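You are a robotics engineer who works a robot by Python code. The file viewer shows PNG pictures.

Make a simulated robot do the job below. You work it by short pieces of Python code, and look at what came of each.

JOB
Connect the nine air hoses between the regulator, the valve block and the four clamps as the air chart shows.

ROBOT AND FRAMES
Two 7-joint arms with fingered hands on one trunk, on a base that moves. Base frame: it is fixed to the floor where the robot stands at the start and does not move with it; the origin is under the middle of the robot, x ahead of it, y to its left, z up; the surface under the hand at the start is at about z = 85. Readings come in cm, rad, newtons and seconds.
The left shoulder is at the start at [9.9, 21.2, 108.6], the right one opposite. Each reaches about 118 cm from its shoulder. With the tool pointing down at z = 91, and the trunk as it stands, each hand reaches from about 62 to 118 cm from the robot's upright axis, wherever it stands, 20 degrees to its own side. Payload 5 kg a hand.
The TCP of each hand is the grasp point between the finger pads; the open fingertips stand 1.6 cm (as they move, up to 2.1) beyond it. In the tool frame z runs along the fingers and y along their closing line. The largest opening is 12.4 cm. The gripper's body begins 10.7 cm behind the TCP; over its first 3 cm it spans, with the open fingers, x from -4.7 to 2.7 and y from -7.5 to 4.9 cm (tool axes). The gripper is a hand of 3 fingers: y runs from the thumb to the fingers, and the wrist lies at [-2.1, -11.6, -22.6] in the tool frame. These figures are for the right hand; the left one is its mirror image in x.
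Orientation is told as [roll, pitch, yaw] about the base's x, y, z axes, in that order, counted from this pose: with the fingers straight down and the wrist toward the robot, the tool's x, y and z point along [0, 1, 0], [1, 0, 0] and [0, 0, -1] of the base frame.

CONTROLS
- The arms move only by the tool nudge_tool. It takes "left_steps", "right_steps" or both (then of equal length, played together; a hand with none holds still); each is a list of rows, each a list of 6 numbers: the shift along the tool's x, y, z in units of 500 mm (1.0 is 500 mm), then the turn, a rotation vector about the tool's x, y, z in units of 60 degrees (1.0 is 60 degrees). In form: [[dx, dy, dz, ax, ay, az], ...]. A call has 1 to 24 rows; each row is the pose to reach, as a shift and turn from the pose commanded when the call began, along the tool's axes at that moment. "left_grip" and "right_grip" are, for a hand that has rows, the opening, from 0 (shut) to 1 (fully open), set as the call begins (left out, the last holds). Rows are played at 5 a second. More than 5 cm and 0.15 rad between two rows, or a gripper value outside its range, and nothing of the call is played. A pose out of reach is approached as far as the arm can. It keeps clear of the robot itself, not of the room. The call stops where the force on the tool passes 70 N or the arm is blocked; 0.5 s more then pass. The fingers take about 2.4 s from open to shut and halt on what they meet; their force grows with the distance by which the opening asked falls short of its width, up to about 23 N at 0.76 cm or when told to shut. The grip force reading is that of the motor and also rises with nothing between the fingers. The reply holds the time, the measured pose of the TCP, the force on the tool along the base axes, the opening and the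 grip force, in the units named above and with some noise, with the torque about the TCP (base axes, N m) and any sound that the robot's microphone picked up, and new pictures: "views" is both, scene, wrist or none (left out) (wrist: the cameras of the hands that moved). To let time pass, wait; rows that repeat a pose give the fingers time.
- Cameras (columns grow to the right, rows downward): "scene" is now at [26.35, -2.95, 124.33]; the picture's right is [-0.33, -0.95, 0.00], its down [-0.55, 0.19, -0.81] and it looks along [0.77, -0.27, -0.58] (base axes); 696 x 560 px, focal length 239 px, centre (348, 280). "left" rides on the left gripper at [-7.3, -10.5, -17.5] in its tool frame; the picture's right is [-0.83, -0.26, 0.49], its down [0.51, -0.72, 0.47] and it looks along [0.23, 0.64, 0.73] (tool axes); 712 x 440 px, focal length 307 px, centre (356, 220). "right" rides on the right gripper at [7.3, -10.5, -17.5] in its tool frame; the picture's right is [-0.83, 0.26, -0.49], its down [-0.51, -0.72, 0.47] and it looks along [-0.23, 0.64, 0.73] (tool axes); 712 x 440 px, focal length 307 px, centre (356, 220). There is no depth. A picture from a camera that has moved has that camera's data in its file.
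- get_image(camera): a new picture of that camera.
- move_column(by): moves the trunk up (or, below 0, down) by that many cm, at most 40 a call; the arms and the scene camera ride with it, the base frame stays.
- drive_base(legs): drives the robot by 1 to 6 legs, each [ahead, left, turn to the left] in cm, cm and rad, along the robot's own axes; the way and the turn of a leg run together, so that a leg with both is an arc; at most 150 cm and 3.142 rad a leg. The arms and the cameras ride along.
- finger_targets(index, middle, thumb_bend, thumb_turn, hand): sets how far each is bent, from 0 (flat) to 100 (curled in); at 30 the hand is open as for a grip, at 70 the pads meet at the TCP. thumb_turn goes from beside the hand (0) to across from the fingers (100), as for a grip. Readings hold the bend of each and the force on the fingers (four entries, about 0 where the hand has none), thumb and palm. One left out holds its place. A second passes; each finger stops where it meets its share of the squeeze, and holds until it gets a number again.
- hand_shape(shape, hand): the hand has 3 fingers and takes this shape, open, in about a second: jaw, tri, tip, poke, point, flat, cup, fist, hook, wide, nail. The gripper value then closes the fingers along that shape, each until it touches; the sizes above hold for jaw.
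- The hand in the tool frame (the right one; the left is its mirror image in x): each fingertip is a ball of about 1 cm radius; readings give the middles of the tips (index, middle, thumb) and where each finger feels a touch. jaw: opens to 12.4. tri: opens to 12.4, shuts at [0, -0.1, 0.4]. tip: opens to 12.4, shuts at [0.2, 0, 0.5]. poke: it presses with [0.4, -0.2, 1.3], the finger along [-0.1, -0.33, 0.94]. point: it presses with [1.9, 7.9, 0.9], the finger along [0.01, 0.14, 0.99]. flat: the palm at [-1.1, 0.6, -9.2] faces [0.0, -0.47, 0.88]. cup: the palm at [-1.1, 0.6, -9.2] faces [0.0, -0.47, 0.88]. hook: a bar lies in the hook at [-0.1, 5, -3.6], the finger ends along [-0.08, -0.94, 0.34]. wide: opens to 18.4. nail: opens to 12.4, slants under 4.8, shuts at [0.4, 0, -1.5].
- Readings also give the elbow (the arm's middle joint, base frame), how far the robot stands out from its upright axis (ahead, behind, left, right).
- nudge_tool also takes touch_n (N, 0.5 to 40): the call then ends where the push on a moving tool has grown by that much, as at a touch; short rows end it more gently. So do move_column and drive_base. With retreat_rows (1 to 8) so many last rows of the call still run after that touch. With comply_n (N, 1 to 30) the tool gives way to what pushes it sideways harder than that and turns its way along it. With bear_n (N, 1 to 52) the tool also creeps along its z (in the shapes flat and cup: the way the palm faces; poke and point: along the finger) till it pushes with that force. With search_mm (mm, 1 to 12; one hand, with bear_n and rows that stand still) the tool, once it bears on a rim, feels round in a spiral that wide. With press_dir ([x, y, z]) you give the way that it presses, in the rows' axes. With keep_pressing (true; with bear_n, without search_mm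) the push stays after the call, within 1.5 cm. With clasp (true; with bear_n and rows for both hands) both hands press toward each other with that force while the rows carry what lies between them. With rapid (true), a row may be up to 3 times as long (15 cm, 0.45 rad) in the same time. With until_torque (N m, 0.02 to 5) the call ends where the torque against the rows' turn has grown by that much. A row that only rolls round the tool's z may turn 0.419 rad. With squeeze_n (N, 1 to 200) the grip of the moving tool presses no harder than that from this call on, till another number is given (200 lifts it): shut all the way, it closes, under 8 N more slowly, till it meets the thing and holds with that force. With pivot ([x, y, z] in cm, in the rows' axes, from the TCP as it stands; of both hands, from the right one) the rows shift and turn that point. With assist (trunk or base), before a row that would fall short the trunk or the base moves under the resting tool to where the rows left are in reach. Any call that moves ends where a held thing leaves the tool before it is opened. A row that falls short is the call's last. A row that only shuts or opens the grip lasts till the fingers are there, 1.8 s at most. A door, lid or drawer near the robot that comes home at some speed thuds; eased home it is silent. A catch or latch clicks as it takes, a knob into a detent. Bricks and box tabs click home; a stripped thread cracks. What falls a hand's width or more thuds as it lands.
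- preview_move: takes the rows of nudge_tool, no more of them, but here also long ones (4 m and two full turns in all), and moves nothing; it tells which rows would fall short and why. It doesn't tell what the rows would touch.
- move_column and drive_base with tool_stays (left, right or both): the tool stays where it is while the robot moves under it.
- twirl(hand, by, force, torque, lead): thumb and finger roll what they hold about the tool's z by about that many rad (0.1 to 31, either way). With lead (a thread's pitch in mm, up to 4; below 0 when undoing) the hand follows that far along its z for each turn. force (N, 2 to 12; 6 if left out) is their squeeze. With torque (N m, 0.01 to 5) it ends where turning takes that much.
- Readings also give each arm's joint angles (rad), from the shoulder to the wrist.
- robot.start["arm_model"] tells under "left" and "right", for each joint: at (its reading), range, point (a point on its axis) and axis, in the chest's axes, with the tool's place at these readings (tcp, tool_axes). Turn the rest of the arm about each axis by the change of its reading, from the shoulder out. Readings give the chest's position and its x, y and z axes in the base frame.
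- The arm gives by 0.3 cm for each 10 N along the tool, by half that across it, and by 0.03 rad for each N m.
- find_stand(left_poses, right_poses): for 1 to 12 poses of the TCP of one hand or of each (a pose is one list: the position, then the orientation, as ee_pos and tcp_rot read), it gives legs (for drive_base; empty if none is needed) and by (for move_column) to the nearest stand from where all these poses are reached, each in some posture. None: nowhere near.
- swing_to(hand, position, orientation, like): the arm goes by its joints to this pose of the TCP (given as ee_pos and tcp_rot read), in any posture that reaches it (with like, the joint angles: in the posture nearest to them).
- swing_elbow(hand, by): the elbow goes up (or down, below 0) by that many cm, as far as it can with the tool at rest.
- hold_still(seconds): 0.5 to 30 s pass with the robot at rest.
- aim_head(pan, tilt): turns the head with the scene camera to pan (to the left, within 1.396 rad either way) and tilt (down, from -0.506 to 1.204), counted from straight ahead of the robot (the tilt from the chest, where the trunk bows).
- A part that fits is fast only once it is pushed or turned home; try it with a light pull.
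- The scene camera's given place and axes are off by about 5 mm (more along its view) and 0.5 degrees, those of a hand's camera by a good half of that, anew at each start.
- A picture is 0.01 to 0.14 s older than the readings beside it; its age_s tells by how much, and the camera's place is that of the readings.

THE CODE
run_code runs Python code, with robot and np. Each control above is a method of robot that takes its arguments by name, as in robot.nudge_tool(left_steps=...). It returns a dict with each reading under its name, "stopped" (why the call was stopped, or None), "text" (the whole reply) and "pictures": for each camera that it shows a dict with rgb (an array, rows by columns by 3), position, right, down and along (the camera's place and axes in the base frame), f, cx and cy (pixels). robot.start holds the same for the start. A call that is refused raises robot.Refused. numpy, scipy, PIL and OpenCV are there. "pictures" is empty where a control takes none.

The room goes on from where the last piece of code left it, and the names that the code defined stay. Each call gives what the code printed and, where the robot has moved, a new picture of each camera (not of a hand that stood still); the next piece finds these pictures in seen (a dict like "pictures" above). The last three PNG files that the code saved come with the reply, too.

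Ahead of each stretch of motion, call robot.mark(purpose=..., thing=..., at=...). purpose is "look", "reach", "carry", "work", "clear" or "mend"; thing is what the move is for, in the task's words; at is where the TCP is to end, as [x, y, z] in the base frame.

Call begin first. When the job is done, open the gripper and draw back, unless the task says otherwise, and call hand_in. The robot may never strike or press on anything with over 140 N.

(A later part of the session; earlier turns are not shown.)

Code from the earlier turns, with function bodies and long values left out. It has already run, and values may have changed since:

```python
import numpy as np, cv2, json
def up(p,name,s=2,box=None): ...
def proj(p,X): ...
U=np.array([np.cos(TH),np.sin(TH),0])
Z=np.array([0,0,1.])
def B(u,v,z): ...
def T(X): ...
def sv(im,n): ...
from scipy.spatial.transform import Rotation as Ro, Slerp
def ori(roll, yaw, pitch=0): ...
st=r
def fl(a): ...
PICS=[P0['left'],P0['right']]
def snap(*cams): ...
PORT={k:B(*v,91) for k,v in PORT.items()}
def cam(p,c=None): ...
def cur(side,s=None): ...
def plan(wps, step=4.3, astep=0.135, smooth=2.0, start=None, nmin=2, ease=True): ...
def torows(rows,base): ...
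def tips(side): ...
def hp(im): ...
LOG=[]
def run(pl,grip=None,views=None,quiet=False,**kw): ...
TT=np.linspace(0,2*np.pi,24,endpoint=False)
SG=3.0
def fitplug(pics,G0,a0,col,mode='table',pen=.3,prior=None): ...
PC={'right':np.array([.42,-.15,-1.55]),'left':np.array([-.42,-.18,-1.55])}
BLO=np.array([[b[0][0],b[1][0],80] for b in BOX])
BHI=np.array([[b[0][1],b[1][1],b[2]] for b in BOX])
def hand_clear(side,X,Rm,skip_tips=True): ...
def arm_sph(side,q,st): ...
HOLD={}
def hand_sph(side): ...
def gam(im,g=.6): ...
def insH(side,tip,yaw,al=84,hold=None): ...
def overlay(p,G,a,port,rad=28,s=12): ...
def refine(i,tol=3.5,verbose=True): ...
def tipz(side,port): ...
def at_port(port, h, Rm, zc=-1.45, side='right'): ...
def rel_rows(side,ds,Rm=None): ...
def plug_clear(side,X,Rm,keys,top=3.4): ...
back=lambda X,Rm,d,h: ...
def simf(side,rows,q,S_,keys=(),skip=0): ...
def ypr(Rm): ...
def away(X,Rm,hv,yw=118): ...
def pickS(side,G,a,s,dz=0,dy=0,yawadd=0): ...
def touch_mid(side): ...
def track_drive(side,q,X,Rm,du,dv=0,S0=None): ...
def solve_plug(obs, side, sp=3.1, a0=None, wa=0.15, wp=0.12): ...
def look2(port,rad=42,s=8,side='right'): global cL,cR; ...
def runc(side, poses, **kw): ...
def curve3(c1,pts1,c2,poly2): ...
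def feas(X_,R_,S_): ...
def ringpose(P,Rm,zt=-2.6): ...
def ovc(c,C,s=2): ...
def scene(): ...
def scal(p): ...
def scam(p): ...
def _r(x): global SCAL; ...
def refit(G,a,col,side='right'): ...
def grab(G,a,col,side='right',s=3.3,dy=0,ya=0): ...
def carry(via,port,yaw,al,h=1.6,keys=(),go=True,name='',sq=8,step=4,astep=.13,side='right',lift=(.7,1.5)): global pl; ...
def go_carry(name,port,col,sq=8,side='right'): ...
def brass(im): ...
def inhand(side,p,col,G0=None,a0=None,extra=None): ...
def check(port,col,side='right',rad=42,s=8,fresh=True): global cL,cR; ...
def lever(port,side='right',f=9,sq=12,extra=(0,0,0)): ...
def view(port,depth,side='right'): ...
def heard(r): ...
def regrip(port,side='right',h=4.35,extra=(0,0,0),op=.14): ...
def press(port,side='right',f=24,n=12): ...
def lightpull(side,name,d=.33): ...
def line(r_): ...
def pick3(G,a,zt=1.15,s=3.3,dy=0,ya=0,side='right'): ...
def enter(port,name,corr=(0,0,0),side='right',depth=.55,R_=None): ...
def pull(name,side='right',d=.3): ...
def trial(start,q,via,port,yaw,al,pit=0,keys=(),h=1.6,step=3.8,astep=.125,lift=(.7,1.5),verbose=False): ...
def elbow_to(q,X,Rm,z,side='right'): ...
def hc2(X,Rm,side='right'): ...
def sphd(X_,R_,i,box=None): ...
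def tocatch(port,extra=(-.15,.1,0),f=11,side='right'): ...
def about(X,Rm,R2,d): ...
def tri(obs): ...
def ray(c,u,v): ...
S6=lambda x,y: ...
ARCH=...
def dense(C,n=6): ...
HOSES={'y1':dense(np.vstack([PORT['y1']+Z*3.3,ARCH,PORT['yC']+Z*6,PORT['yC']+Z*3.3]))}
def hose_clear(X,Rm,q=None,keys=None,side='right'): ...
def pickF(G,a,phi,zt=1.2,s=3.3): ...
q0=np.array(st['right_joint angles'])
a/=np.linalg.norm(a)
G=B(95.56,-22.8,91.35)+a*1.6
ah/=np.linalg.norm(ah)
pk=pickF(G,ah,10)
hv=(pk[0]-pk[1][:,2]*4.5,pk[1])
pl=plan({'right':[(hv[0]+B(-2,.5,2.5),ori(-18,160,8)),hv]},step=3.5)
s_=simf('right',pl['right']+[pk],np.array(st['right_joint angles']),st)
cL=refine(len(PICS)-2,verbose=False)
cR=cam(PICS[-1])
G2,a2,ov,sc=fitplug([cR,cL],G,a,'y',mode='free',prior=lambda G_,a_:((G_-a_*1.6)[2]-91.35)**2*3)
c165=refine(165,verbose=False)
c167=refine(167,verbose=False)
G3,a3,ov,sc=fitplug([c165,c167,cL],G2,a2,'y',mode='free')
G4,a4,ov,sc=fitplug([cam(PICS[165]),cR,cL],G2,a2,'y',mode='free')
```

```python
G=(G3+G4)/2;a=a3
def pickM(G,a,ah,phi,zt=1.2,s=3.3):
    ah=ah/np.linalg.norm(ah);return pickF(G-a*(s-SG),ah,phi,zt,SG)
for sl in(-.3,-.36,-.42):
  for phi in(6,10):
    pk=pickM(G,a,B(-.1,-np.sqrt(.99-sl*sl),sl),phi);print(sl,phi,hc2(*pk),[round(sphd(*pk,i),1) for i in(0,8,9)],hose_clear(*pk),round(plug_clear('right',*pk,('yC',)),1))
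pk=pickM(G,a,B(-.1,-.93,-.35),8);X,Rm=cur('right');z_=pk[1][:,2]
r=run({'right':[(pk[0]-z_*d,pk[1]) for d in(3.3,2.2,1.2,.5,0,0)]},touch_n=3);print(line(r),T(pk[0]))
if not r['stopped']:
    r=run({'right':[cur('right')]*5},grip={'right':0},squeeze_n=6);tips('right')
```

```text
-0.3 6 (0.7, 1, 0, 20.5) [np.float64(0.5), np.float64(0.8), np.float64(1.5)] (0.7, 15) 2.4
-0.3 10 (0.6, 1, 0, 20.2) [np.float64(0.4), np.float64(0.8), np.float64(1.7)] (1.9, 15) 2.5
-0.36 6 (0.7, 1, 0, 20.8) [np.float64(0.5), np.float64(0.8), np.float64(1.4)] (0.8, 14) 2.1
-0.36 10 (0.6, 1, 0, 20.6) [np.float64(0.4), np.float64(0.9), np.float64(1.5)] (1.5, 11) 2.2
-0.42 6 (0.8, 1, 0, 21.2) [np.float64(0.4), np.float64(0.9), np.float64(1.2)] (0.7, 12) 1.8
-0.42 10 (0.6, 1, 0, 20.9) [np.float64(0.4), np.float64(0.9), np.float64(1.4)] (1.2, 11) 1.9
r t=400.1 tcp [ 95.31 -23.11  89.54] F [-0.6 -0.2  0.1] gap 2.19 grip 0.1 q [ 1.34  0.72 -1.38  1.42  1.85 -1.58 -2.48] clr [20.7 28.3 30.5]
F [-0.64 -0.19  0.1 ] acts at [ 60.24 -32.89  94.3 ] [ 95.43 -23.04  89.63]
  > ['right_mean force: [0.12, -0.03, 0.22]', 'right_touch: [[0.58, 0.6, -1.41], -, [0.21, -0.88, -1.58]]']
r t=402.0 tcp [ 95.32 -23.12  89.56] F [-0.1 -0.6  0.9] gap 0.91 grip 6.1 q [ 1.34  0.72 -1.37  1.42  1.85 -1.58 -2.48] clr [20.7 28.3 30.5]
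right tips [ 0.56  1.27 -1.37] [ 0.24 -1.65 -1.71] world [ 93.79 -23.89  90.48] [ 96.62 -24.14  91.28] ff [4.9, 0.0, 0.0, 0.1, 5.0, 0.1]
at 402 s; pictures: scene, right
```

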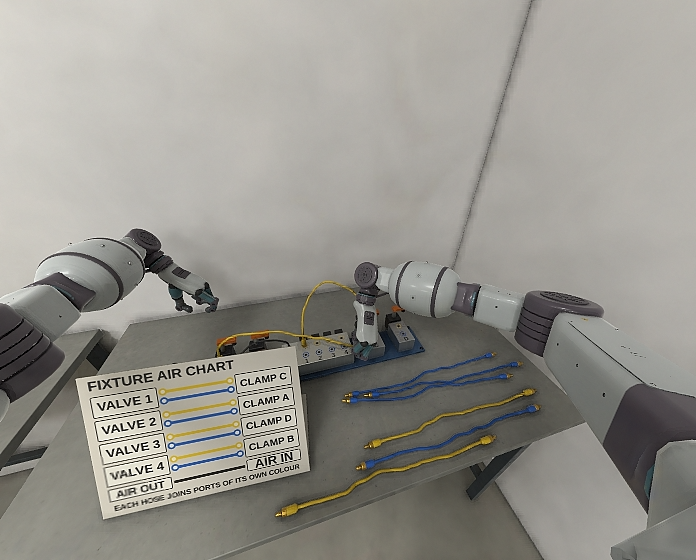

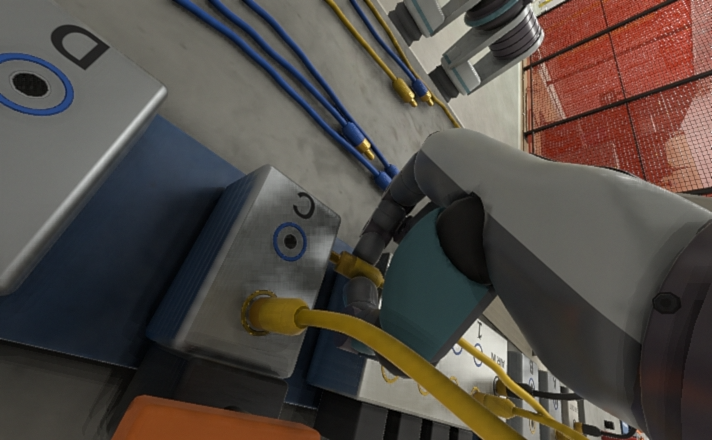

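```python
X,Rm=cur('right');HOLD['right']=(np.array([.8,-.25,-1.15]),np.array([1.,0,.05]))
robot.mark(purpose='carry',thing='yellow hose plug to valve 2',at=fl(insH('right',PORT['y2']+Z*1.6,118,80)[0]))
r=run(rel_rows('right',[B(0,.1,.4),B(0,.2,1.1),B(-.1,.3,2.2),B(-.3,.5,3.5)]),grip={'right':0},squeeze_n=11);tips('right')
snap('right');g,aa,ov=inhand('right',PICS[-1],'y');HOLD['right']=(g,aa)
def finish_plan(via,port,yaw,al,pit=0,keys=(),h=1.6,step=3.5,astep=.12,verbose=False):
    g,aa=HOLD['right'];RI=ori(-al,yaw,pit);XI=PORT[port]+Z*h-RI@(g+aa*SG)
    p_=plan({'right':via+[(XI+Z*1.2,RI),(XI,RI)]},step=step,astep=astep);q=np.array(st['right_joint angles'])
    s_=simf('right',p_['right'],q,st,keys,skip=1);X1=XI-Z*(h+.3);X2=at_port(port,2.45,RI,-1.3)[0];s2=simf('right',[(X1,RI),(X2,RI)],s_['q'],st,keys)
    print(s_,'hose',min(hose_clear(*x) for x in p_['right']),'| seated',hand_clear('right',X2,RI),'pc',s2['pc'],'cl',s2['cl'],s2['q'],'tilt',round(np.degrees(np.arccos(-(RI@aa)[2]))))
    if verbose:
        for x in p_['right']:
            s3=simf('right',[x],q,st,keys);q=s3['q'];print(T(x[0]).round(1),q,s3['cl'][:2],s3['hb'],s3['pc'],hose_clear(*x,q))
    return p_
for yw,al in((116,80),(119,80)):
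    pl=finish_plan([(B(95,-21,98),ori(-35,152,4)),(B(98,-15,100),ori(-60,130))],'y2',yw,al,keys=('IN','y1','yC'),verbose=yw==116)
```

```text
> ['right_touch: [[0.55, 0.59, -1.41], -, [0.14, -0.82, -1.65]]']
r t=403.3 tcp [ 95.02 -22.73  93.02] F [ 0.3 -0.2 -0.8] gap 0.81 grip 11.0 q [ 1.37  0.74 -1.37  1.47  1.88 -1.59 -2.44] clr [19.2 28.4 29.8]
right tips [ 0.56  1.27 -1.37] [ 0.19 -1.67 -1.67] world [ 93.49 -23.51  93.93] [ 96.35 -23.7   94.73] ff [10.0, 0.1, 0.0, 0.0, 9.9, 0.0]
pic 168 right
inhand G [ 0.6  -0.14 -1.47] a [ 1.   -0.05 -0.01] tip [ 3.59 -0.28 -1.49] touch [ 0.35 -0.11 -1.53] cost 0.68
{'q': array([ 0.71,  0.76, -0.85,  1.75,  2.12, -0.4 , -2.75]), 'mg': np.float64(0.25), 'cl': array([11.8, 24.7, 22.9]), 'dq': np.float64(0.12), 'bad': 0, 'hb': 1.8, 'pc': np.float64(1.0), 'n': 15, 'elb': array([ 52., -57., 105.])} hose (1.1, 0) | seated (1.5, 1, 0) pc 0.7 cl [11.7 24.8 29.7] [ 0.63  0.72 -0.78  1.73  2.08 -0.45 -2.78] tilt 11
[ 95.  -22.6  93.4] [ 1.37  0.75 -1.36  1.48  1.89 -1.58 -2.43] [19.1 28.8] 3.4 4.1 (2.8, 11)
[ 95.  -22.3  94.3] [ 1.35  0.77 -1.33  1.5   1.92 -1.54 -2.4 ] [18.6 29.8] 4.2 4.5 (2.9, 10)
[ 95.  -21.8  95.7] [ 1.33  0.81 -1.29  1.54  1.97 -1.47 -2.37] [17.9 30.9] 5.4 5.2 (3.2, 10)
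[ 95.  -21.3  97. ] [ 1.3   0.85 -1.26  1.58  2.02 -1.39 -2.34] [17.2 31.8] 6.6 6.1 (3.7, 10)
[ 95.3 -20.5  98. ] [ 1.27  0.88 -1.22  1.61  2.05 -1.3  -2.32] [16.4 32.3] 7.3 6.9 (4.1, 10)
[ 95.8 -19.4  98.5] [ 1.23  0.9  -1.19  1.65  2.07 -1.19 -2.32] [15.5 32.3] 7.7 7.5 (4.6, 10)
[ 96.4 -18.3  98.9] [ 1.18  0.92 -1.16  1.68  2.09 -1.08 -2.33] [14.6 31.9] 8.0 8.2 (5.0, 10)
[ 97.  -17.1  99.3] [ 1.13  0.93 -1.12  1.72  2.1  -0.97 -2.35] [13.7 31.4] 8.3 8.8 (5.5, 10)
[ 97.5 -15.9  99.7] [ 1.07  0.93 -1.09  1.75  2.12 -0.85 -2.37] [12.8 30.7] 8.5 9 (6.0, 10)
[ 98.3 -14.7  99.6] [ 1.02  0.93 -1.06  1.77  2.13 -0.73 -2.41] [12.1 29.7] 8.3 8.2 (6.7, 10)
[ 99.2 -13.4  99.1] [ 0.95  0.91 -1.03  1.79  2.12 -0.61 -2.47] [11.8 28.4] 7.3 6.5 (5.8, 0)
[100.2 -12.1  98.3] [ 0.88  0.87 -0.99  1.79  2.12 -0.5  -2.56] [11.8 27.1] 5.1 4.6 (3.9, 0)
[101.1 -10.9  97.4] [ 0.8   0.82 -0.94  1.78  2.14 -0.42 -2.67] [12.1 25.7] 3.1 2.7 (2.2, 0)
[101.6 -10.2  96.5] [ 0.74  0.78 -0.89  1.76  2.13 -0.39 -2.74] [12.4 24.8] 2.0 1.4 (1.3, 0)
[101.7 -10.1  95.9] [ 0.71  0.76 -0.85  1.75  2.12 -0.4  -2.75] [12.1 24.7] 1.8 1.0 (1.1, 0)
{'q': array([ 0.71,  0.74, -0.83,  1.72,  2.15, -0.48, -2.79]), 'mg': np.float64(0.21), 'cl': array([11.8, 25.4, 22.9]), 'dq': np.float64(0.13), 'bad': 0, 'hb': 0.9, 'pc': np.float64(1.0), 'n': 14, 'elb': array([ 52., -57., 105.])} hose (1.2, 0) | seated (1.5, 17, 8) pc 0.7 cl [12.1 25.5 30.1] [ 0.64  0.71 -0.75  1.7   2.11 -0.53 -2.81] tilt 11
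at 403 s; pictures: scene, right
```

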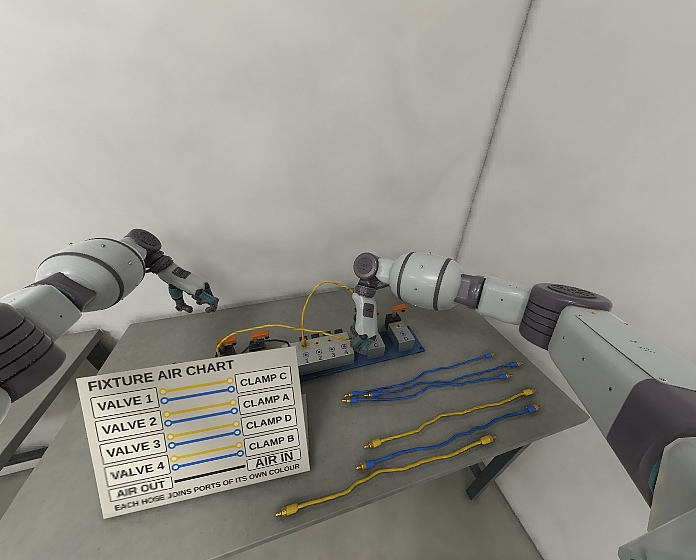

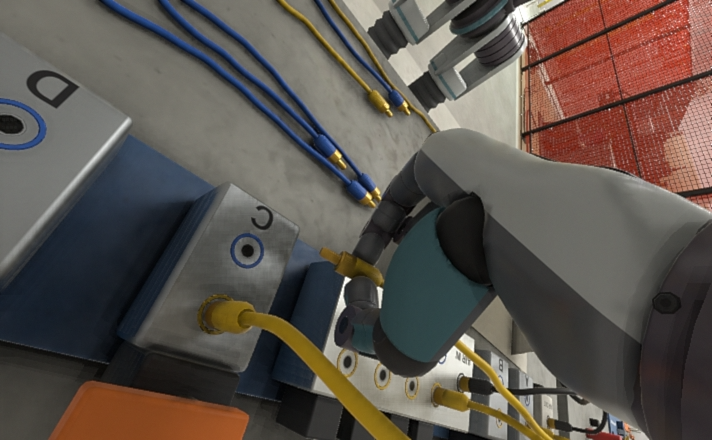

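```python
pl=finish_plan([(B(96.5,-21.5,97.5),ori(-35,150,4)),(B(100.5,-15.5,99.5),ori(-60,128))],'y2',116,80,keys=('IN','y1','yC'),step=3,astep=.11)
r=run(pl,grip={'right':0},squeeze_n=13);tips('right');check('y2','y')
```

```text
{'q': array([ 0.71,  0.75, -0.85,  1.75,  2.11, -0.41, -2.74]), 'mg': np.float64(0.26), 'cl': array([12.1, 24.7, 23.6]), 'dq': np.float64(0.11), 'bad': 0, 'hb': 1.8, 'pc': np.float64(1.0), 'n': 16, 'elb': array([ 52., -57., 105.])} hose (1.1, 0) | seated (1.5, 1, 0) pc 0.7 cl [11.7 24.8 29.8] [ 0.63  0.72 -0.78  1.73  2.08 -0.45 -2.77] tilt 11
  > ['right_touch: [[0.62, 0.57, -1.38], -, [0.38, -0.82, -1.75]]']
r t=406.9 tcp [101.69 -10.08  96.19] F [ 0.5  0.3 -0.2] gap 0.75 grip 12.9 q [ 0.71  0.75 -0.85  1.75  2.11 -0.41 -2.73] clr [12.2 24.6 28.6]
right tips [ 0.56  1.27 -1.37] [ 0.22 -1.56 -1.65] world [99.83 -9.57 95.88] [100.89 -12.21  96.26] ff [11.9, 0.0, 0.0, 0.0, 12.0, 0.0]
pic 169 left
pic 170 right
inhand G [ 0.8  -0.1  -1.45] a [ 1.   -0.09 -0.03] tip [ 3.79 -0.36 -1.55] touch [ 0.5  -0.12 -1.56] cost 0.86
own tip-port [-0.03 -0.09  1.68] [-0.15 -0.17 -0.97]
at 407 s; pictures: scene, right, a.png, b.png
```

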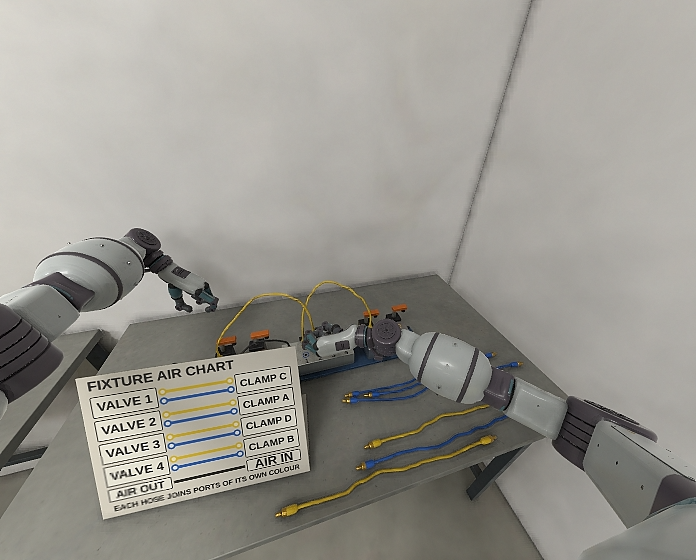

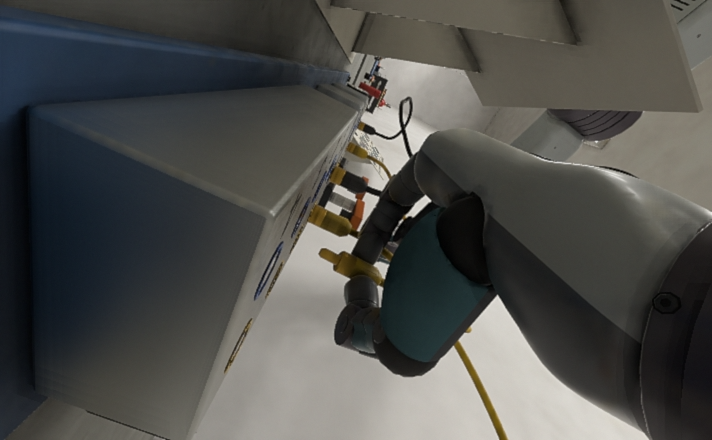

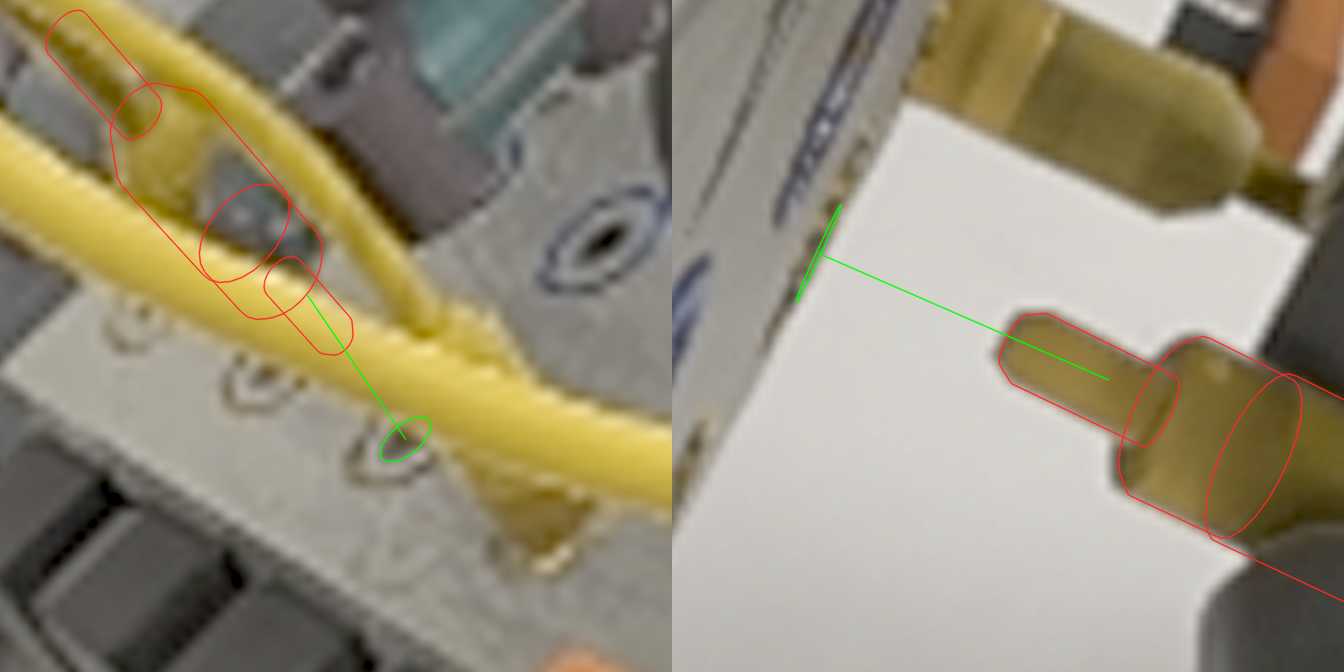

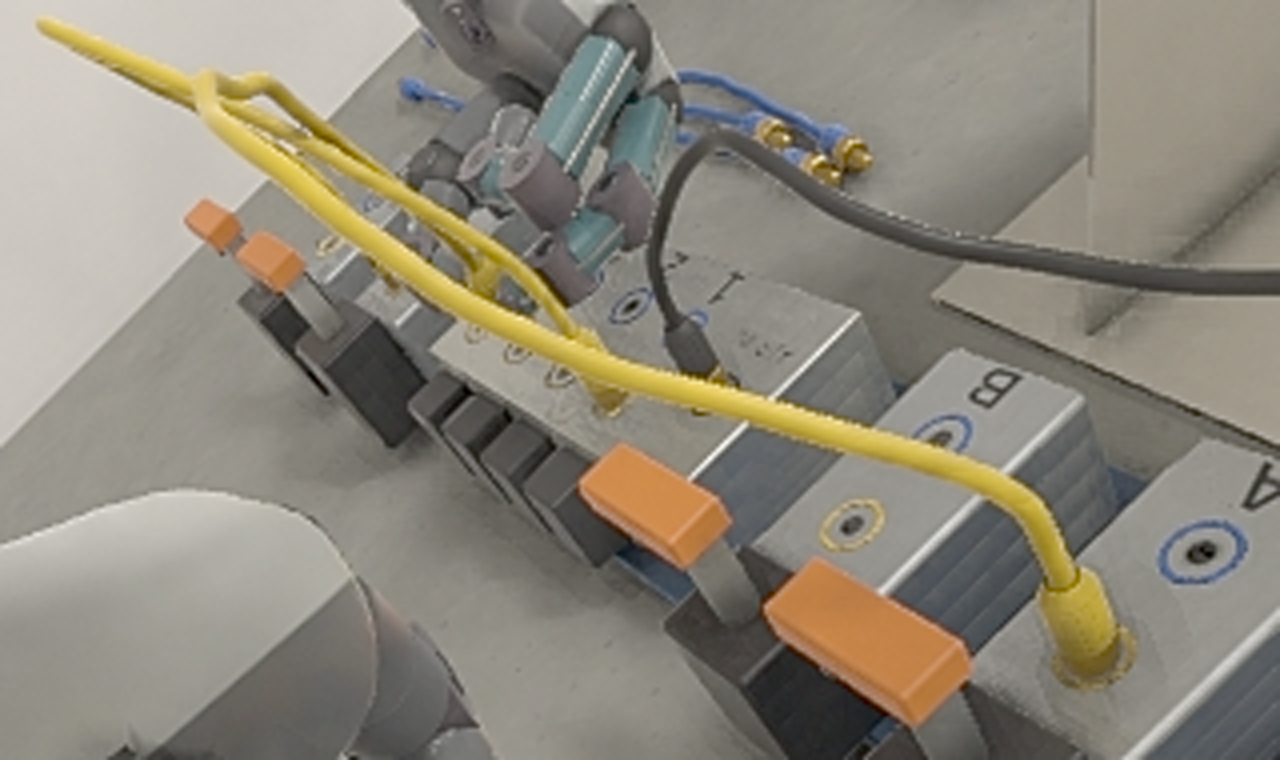

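```python
d=enter('y2','yellow hose plug into valve 2',corr=(-.05,-.05,0),depth=.65);print(line(st))
if d[2]<-.33: tocatch('y2',extra=(-.05,.1,0));view('y2',.85)
else: look2('y2',28,12)
```

```text
STOPPED: stopped in row 6 (right hand): the force on the tool changed by as much as was asked; the commanded pose now lies on the row's line, as far along as the tool got
  > ['right_touch: [[0.48, 0.56, -1.49], -, [0.29, -0.78, -1.76]]']
r t=408.8 tcp [101.67  -9.82  94.53] F [-2.1 -1.6  0.5] gap 0.81 grip 13.3 q [ 0.65  0.7  -0.77  1.72  2.06 -0.46 -2.75] clr [11.8 24.6 30.4]
  tip-port [-0.06  0.19  0.01]
F [-2.1  -1.57  0.5 ] acts at [100.4   -8.03  94.3 ]
pic 171 left
pic 172 right
model tip-port [-0.06  0.19  0.01] [-0.15 -0.16 -0.98]
at 409 s; pictures: scene, right, a.png
```

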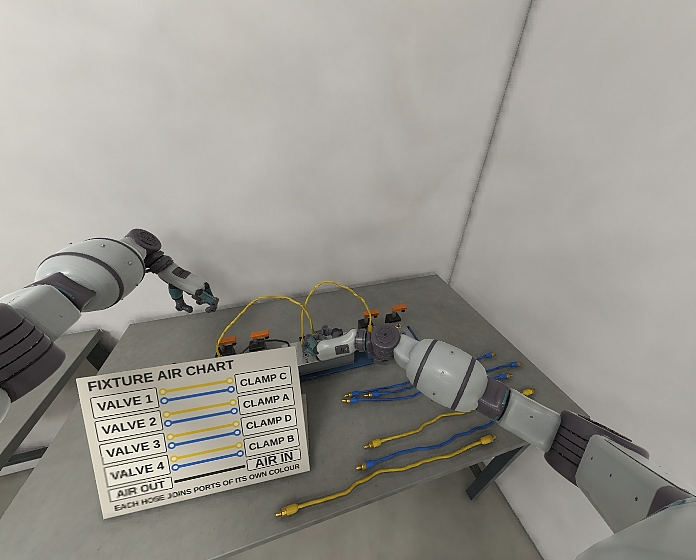

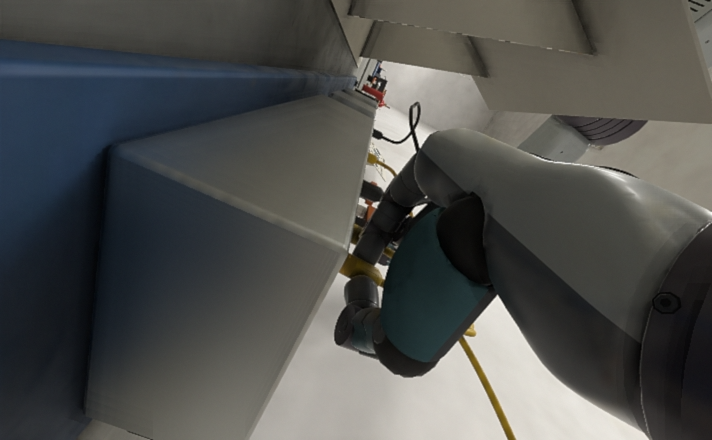

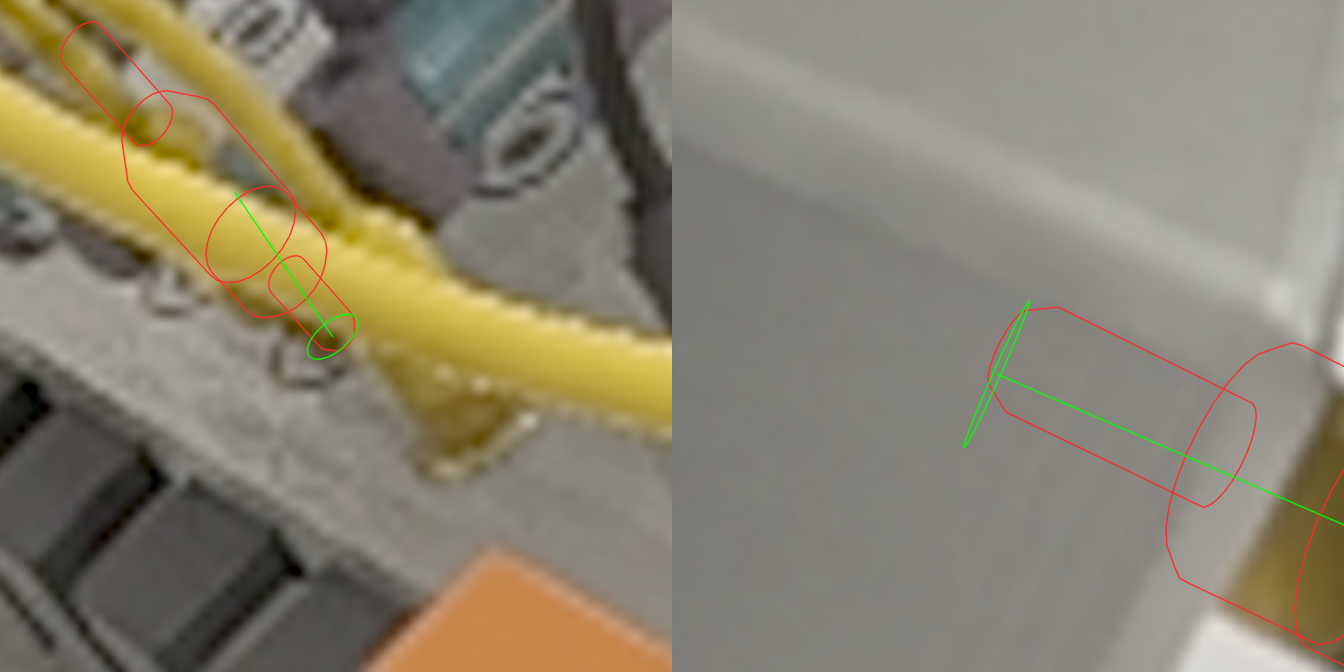

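```python
X,Rm=cur('right');print(plug_clear('right',X,Rm,('y1',)))
r=run(rel_rows('right',[B(0,-.2,0),B(-.03,-.3,-.15),B(-.08,-.38,-.35),B(-.12,-.45,-.55)]),touch_n=5);d=tipz('right','y2');print(line(r))
if d[2]<-.3: tocatch('y2',extra=(-.05,.1,0));view('y2',.85)
else: look2('y2',28,12)
```

```text
0.415392250369762
STOPPED: stopped in row 4 (right hand): the force on the tool changed by as much as was asked; the commanded pose now lies on the row's line, as far along as the tool got
  > ['right_touch: [[0.65, 0.6, -1.45], -, [0.31, -0.73, -1.74]]']
r t=410.1 tcp [101.67 -10.11  94.54] F [-0.7 -0.2 -0.5] gap 0.82 grip 12.2 q [ 0.64  0.7  -0.76  1.72  2.06 -0.47 -2.75] clr [12.1 24.9 30.3]
  tip-port [-0.06 -0.12  0.02]
F [-0.74 -0.18 -0.5 ] acts at [102.94 -12.51  94.3 ]
pic 173 left
pic 174 right
model tip-port [-0.06 -0.12  0.02] [-0.15 -0.16 -0.98]
at 410 s; pictures: scene, a.png
```

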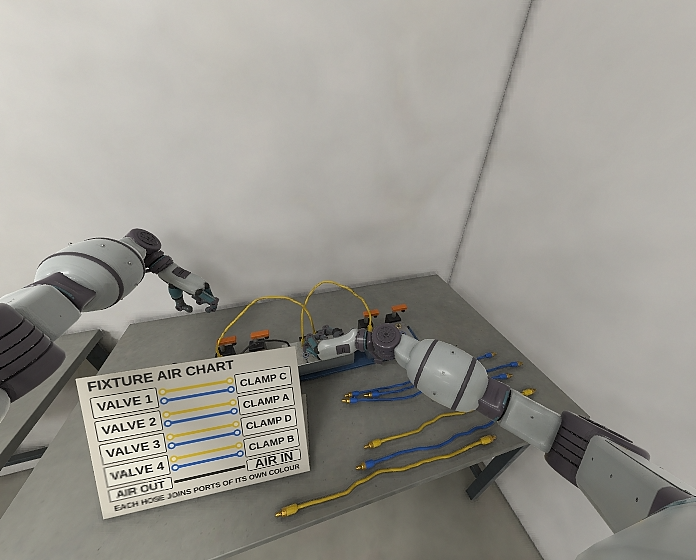

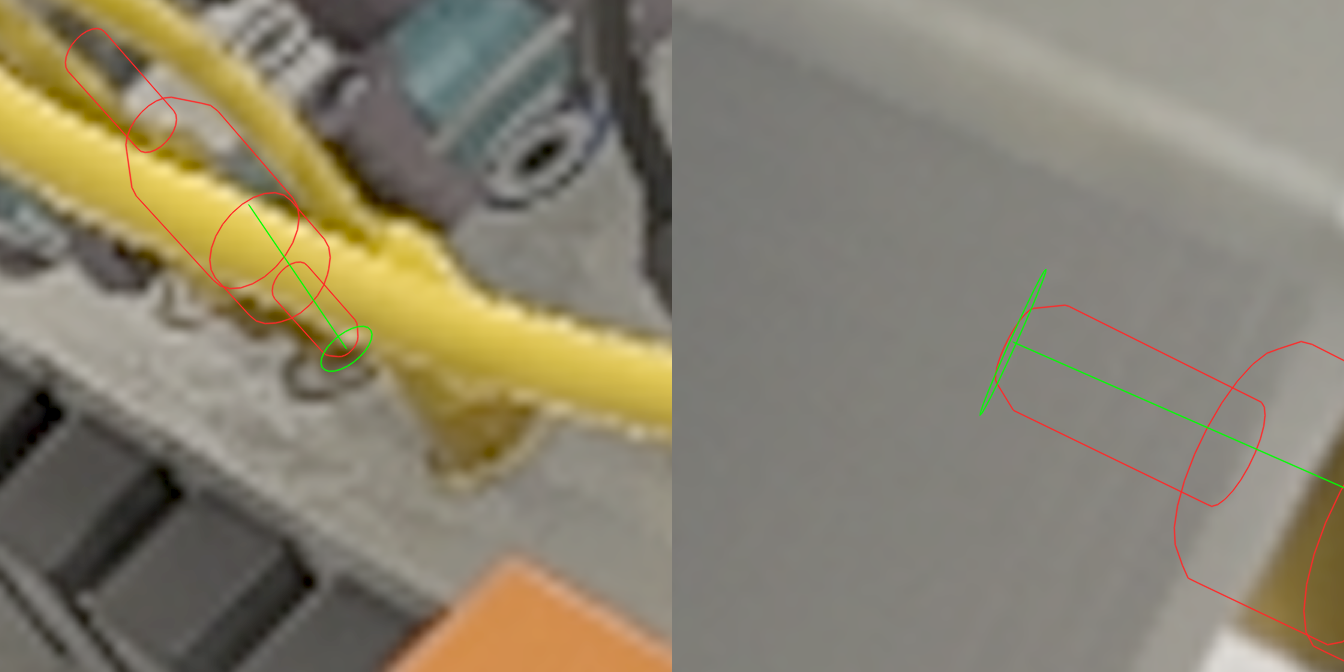

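```python
CL0=refine(150,verbose=False);CL1=refine(164,verbose=False)
print(proj(CL0,PORT['y2']),proj(CL1,PORT['y2']),proj(cL,PORT['y2']),PICS[150]['position'],PICS[173]['position'])
def lcam(p): c=dict(CL0);c['rgb']=p['rgb'];return c
def crop(c,P,rad,s,lo=None):
    ct=proj(c,P);x0,y0=ct-rad;im=cv2.warpAffine(c['rgb'],np.array([[1/s,0,x0],[0,1/s,y0]]),(2*rad*s,)*2,flags=cv2.INTER_LANCZOS4|cv2.WARP_INVERSE_MAP).astype(float)
    l,h=np.percentile(im,[1,lo or 99]);return (np.clip((im-l)/(h-l),0,1)**.8*255).astype(np.uint8)
sv(np.hstack([crop(lcam(PICS[i]),PORT['y2'],12,20) for i in(150,171,173)]),'a.png')
X_,R_=cur('right',LOG[-3][2]);g,aa=HOLD['right'];c=cam(PICS[170]);P_=X_+R_@(g+aa*1.3);im=crop(c,P_,32,14,45)
ct=proj(c,P_)-32;a_=R_@aa;e1=np.cross(a_,U);e1/=np.linalg.norm(e1);e2=np.cross(a_,e1);im2=im.copy()
for s_,r_ in((0,.22),(1.35,.31),(1.35,.62),(1.45,.71),(2.27,.73)):
    cv2.polylines(im2,[np.round((proj(c,X_+R_@(g+aa*(SG-s_))+r_*(np.cos(TT)[:,None]*e1+np.sin(TT)[:,None]*e2))-ct)*14*16).astype(np.int32)],True,(255,0,0),1,cv2.LINE_AA,4)
sv(np.hstack([im,im2]),'b.png')
```

```text
[340.66  92.04] [340.48  92.2 ] [340.83  92.02] [103.02  55.14 117.58] [103.05  55.25 117.52]
at 410 s; pictures: a.png, b.png
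```

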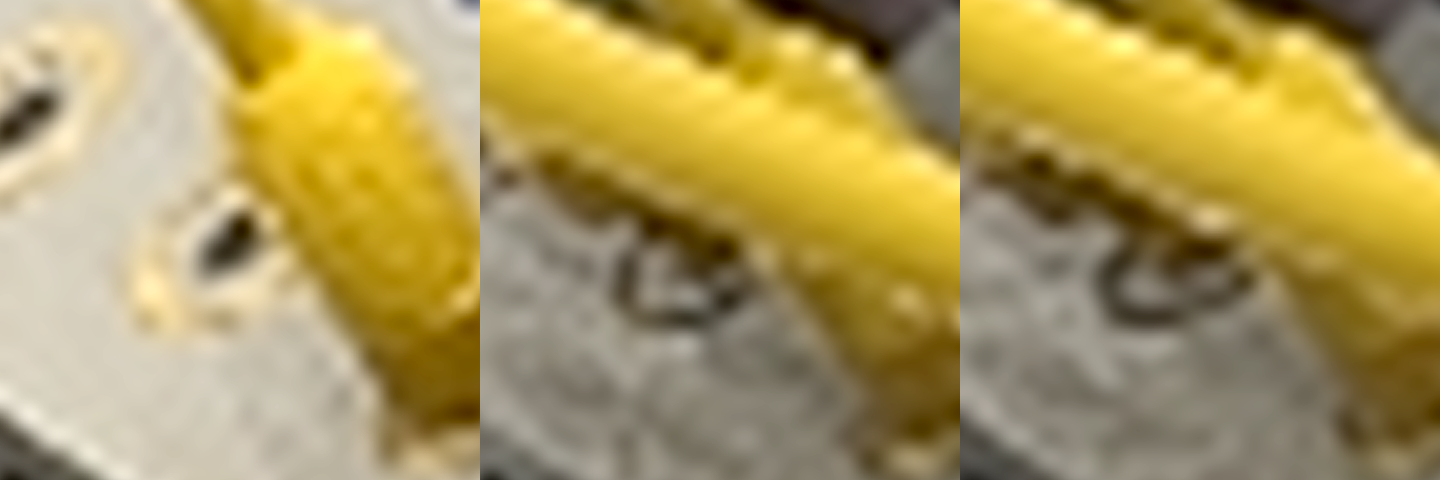

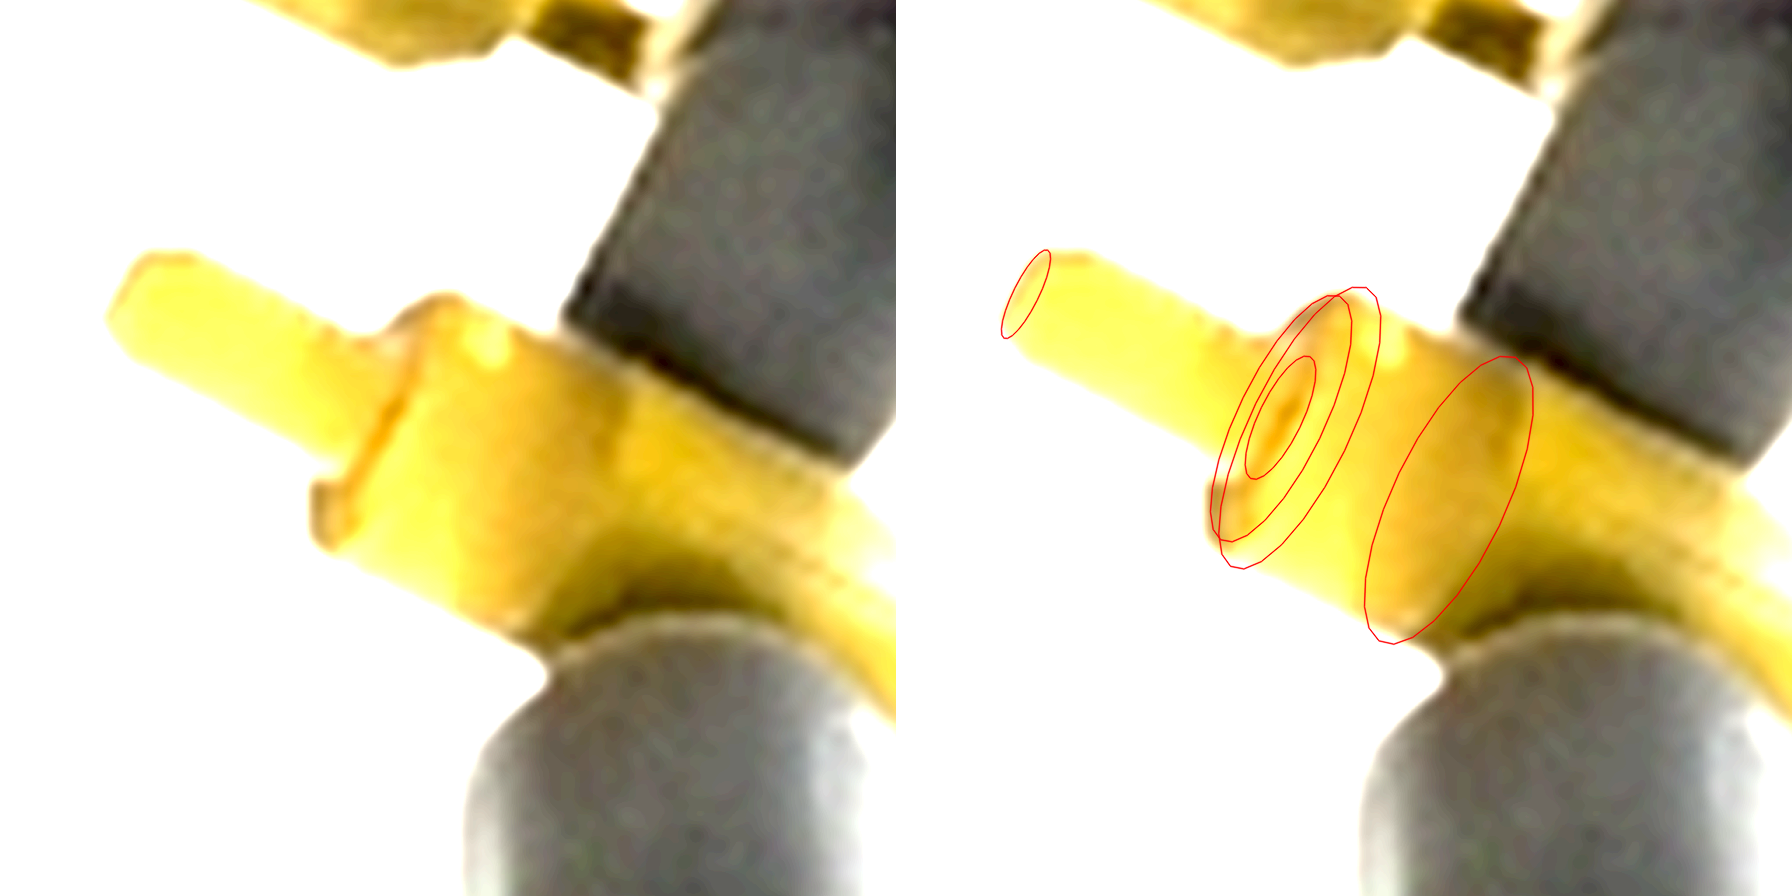

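```python
SC=scam(scene());up({'rgb':gam(SC['rgb'])},'a.png',6,(200,270,440,420));up({'rgb':gam(PICS[173]['rgb'])},'b.png',4,(200,0,520,190))
print(T(CL0['position']),st['left_joint angles'])
```

```text
[111.1   36.97 117.17] [1.566, 0.457, -1.342, 0.518, 1.991, -1.641, -1.82]
at 410 s; pictures: a.png, b.png
```

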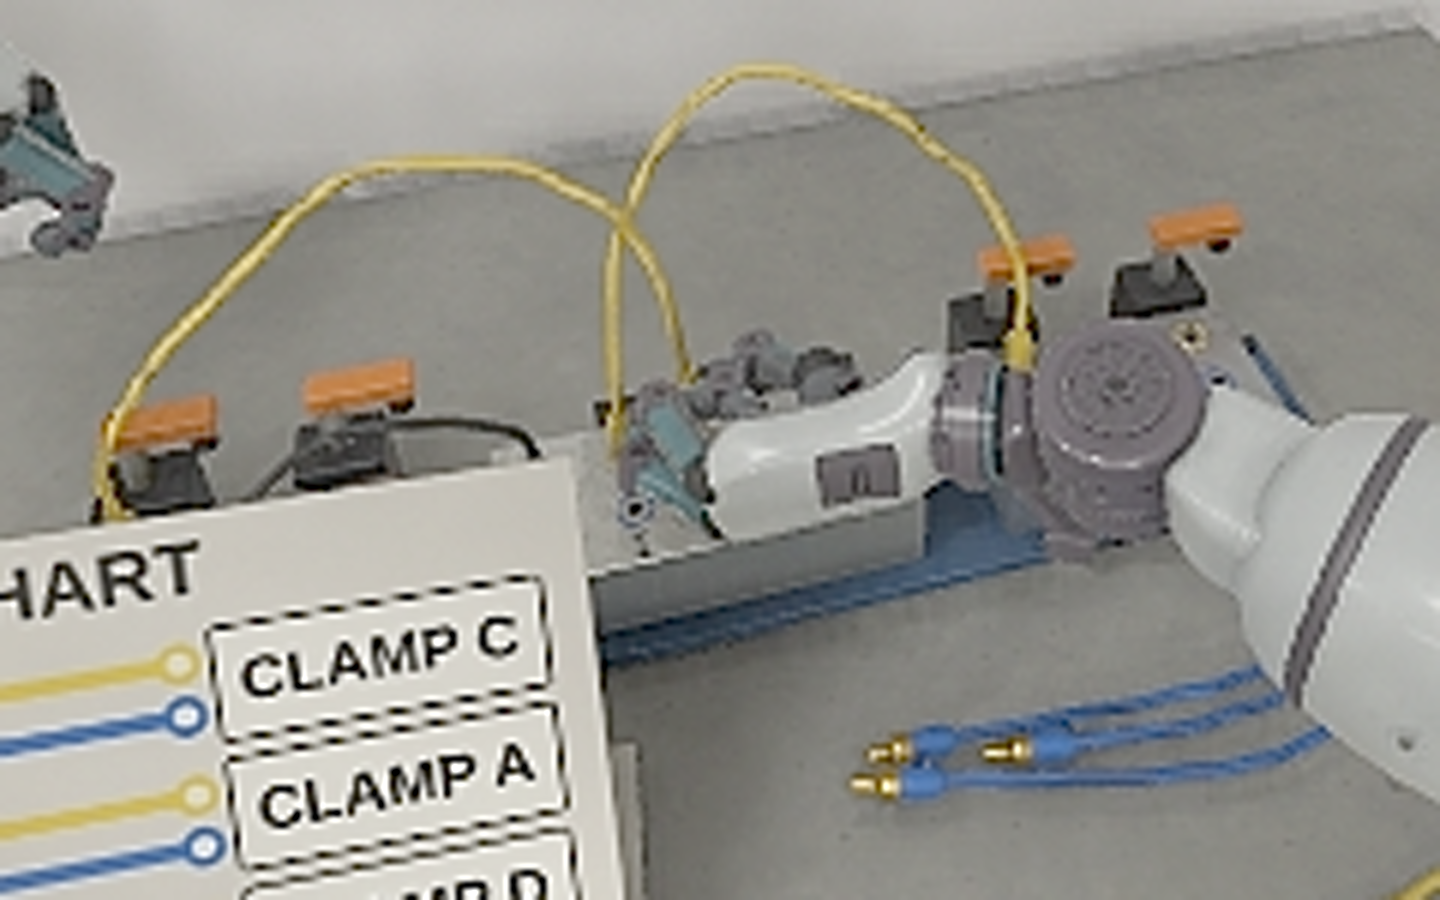

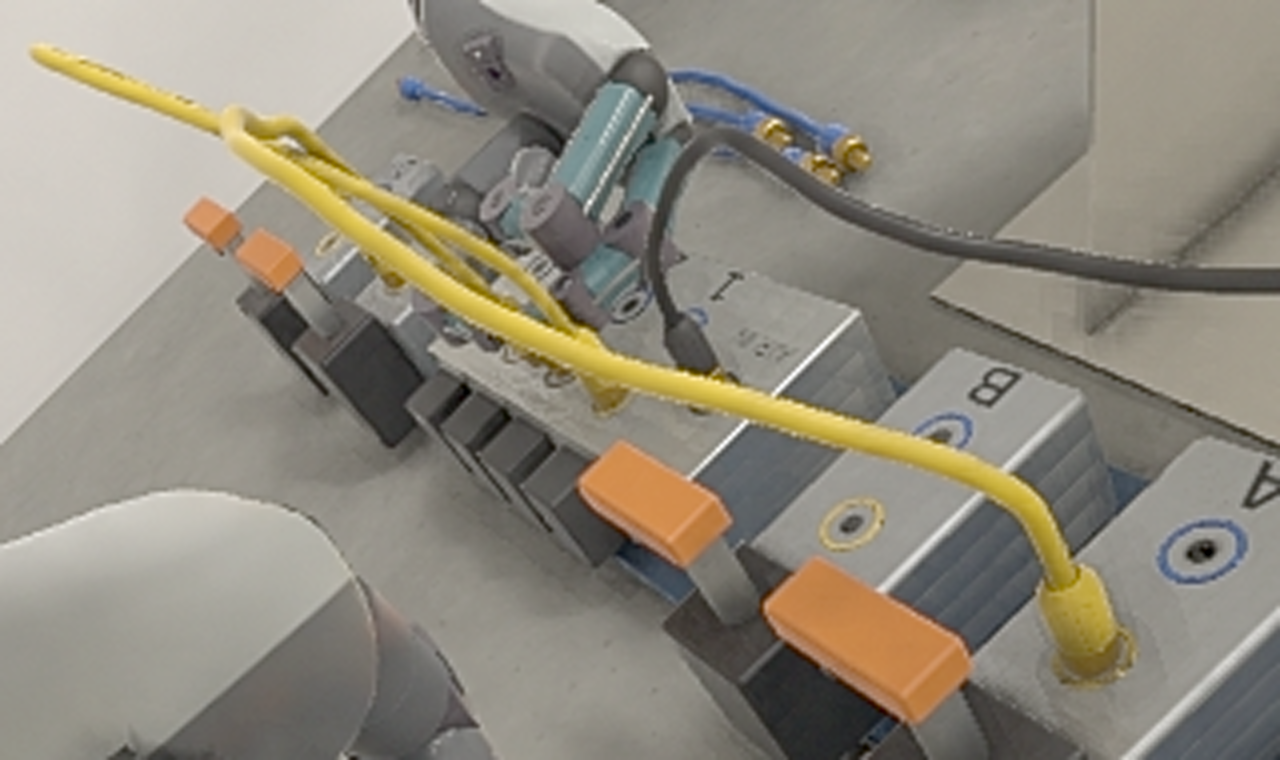

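```python
L4=lambda P:[(200+x/4-.4,y/4-.4) for x,y in P]
A2=curve3(SC,[S6(*p) for p in[(108,450),(150,370),(220,290),(300,210),(380,168),(470,162),(550,180)]],lcam(PICS[173]),L4([(1058,570),(1030,505),(960,465),(850,430),(700,392),(600,360),(480,310),(380,240),(280,170),(230,125),(240,112)]))
A2=np.vstack([PORT['yA']+Z*3.3,A2,B(103.3,-7.5,104),B(101.5,-10.3,99),PORT['y2']+Z*3.3]);HOSES['y2']=dense(A2)
def sight(Cc,P,skip=None):
    ts=np.linspace(.02,.97,120)[:,None];L=P+(Cc-P)*ts;dist=np.linalg.norm(L-P,axis=1);w=1/(1-ts[:,0])
    Hs=np.vstack([v for k,v in HOSES.items()]);Hs=Hs[np.linalg.norm((Hs-P)[:,:2],axis=1)>2.5] ;d1=((np.linalg.norm(L[:,None]-Hs[None],axis=2).min(1)-.33)*w).min()
    Lt=T(L);d2=np.linalg.norm(np.maximum(np.maximum(BLO[None]-Lt[:,None],Lt[:,None]-BHI[None]),0),axis=2)[:,[3,4,6,7,9,10,12,13]].min()
    d3=min(np.linalg.norm(L-np.c_[np.tile(PORT[k][:2],(len(L),1)),np.clip(L[:,2],91,94.3)],axis=1).min()-.75 for k in skip) if skip else 9
    return round(min(d1,d2,d3),1)
XL,RL=cur('left');off=CL0['position']-XL;ql=np.array(st['left_joint angles'])
for c_ in((111.1,37,117.2),(113.5,35,116),(113,32,113),(115,30,114),(116,27,115),(116,24,115),(114,28,112),(117,20,116)):
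    Cc=B(*c_);X1=Cc-off;s_=simf('left',plan({'left':[(X1+1e-3,RL)]})['left'],ql,st)
    print(c_,{k:float(sight(Cc,PORT[k]+Z*.5,sk)) for k,sk in(('y2',['y1','IN']),('y3',['y1','y2']),('y4',['y1','y2','y3']),('yD',['yC']),('yB',['yA']),('b1',['y1','IN']),('b2',['y1','y2','IN']),('b3',['y1','y2','y3','b2']),('b4',['y2','y3','y4','b3']))},s_['bad'],s_['q'][3],s_['cl'],s_['hb'])
```

```text
[100.5  17.7  98.3] 0.2
[102.6  15.3 101.1] 0.3
[104.8  11.7 103.7] 0.1
[106.2   7.2 106.9] 0.3
[106.4   3.  108.5] 0.1
[106.   -1.3 108.2] 1.8
[105.4  -5.2 106.9] 0.2
(111.1, 37, 117.2) {'y2': 0.2, 'y3': 0.2, 'y4': 0.1, 'yD': 1.0, 'yB': 1.0, 'b1': -0.5, 'b2': 1.2, 'b3': 0.5, 'b4': 0.4} 0 0.5330170982826757 [25.1  9.1 99. ] 9.0
(113.5, 35, 116) {'y2': 0.5, 'y3': 0.4, 'y4': 0.3, 'yD': 1.1, 'yB': 0.4, 'b1': -0.5, 'b2': -0.4, 'b3': -0.3, 'b4': -0.1} 1 0.058319840970038006 [25.7  9.2 99. ] 9.0
(113, 32, 113) {'y2': 0.5, 'y3': 0.4, 'y4': 0.3, 'yD': 1.1, 'yB': 0.2, 'b1': -0.5, 'b2': 0.9, 'b3': 0.5, 'b4': -0.2} 0 0.22633551929833476 [25.3  8.1 99. ] 8.8
(115, 30, 114) {'y2': 0.8, 'y3': 0.6, 'y4': 0.5, 'yD': 0.7, 'yB': 0.0, 'b1': -0.2, 'b2': 0.9, 'b3': 0.0, 'b4': 0.4} 2 0.20425156207249456 [25.5  8.4 99. ] 9.0
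(116, 27, 115) {'y2': 0.9, 'y3': 0.8, 'y4': 0.7, 'yD': 0.4, 'yB': 0.5, 'b1': 0.1, 'b2': 0.6, 'b3': -0.2, 'b4': 0.3} 3 0.4349100000000001 [25.5  8.8 99. ] 9.0
(116, 24, 115) {'y2': 1.1, 'y3': 0.9, 'y4': 0.7, 'yD': 0.3, 'yB': 1.0, 'b1': 0.3, 'b2': 0.5, 'b3': 0.1, 'b4': 0.0} 3 0.43491 [25.4  8.8 95.6] 9.0
(114, 28, 112) {'y2': 0.7, 'y3': 0.6, 'y4': 0.5, 'yD': 0.8, 'yB': 0.0, 'b1': -0.2, 'b2': 0.9, 'b3': 0.1, 'b4': 0.3} 2 0.26035560111192124 [25.3  7.6 99. ] 9.0
(117, 20, 116) {'y2': 1.3, 'y3': 1.1, 'y4': 1.0, 'yD': 0.0, 'yB': 0.9, 'b1': 0.8, 'b2': 0.3, 'b3': 0.4, 'b4': -0.3} 4 0.10433577048109732 [25.4  9.2 92.2] 9.0
at 410 s; pictures: none, as the robot has not moved
```

```python
X1=B(112.9,31.5,113.8)-off;pl=plan({'left':[(X1,RL)]},step=3);print(simf('left',pl['left'],ql,st),T(X1))
print(robot.preview_move(left_steps=torows(pl['left'],cur('left')))['text'][:300])
robot.mark(purpose='look',thing='yellow port of valve 2',at=fl(X1))
r=run(pl);snap('left');CL0=refine(len(PICS)-1)
X,Rm=cur('right');g,aa=HOLD['right'];tipz('right','y2')
sv(np.hstack([overlay(CL0,X+Rm@g,Rm@aa,PORT['y2'],24,14),crop(CL0,PORT['y2'],24,14)]),'a.png');up({'rgb':gam(CL0['rgb'])},'b.png',4,(200,0,520,190))
```

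```text
{'q': array([ 1.56,  0.3 , -1.35,  0.33,  1.98, -1.62, -1.88]), 'mg': np.float64(0.29), 'cl': array([25.2,  8.2, 99. ]), 'dq': np.float64(0.06), 'bad': 0, 'hb': 9.0, 'pc': 9, 'n': 5, 'elb': array([ 78.,  27., 127.])} [116.55  19.12  96.76]
every row is in reach
left fingertips at the last pose, as now bent (base frame): [[110.9, 35.5, 98.2], [112.8, 38.9, 102.4], [111.7, 42.0, 98.3]]
l t=411.6 tcp [116.5  19.2  96.7] F [ 0.4  1.3 -0.3] gap 4.43 grip 0.1 q [ 1.56  0.28 -1.33  0.28  1.96 -1.63 -1.9 ] clr [ 26.8   8.2 103.9]
pic 175 left
refine 175 [ 0.36 -0.63 -0.38 -0.23 -0.25 -0.03] [('bA', [-0.1, -0.0]), ('yB', [0.0, 0.1]), ('bB', [0.1, -0.0])]
  tip-port [-0.06 -0.07  0.04]
at 412 s; pictures: scene, left, a.png, b.png
```

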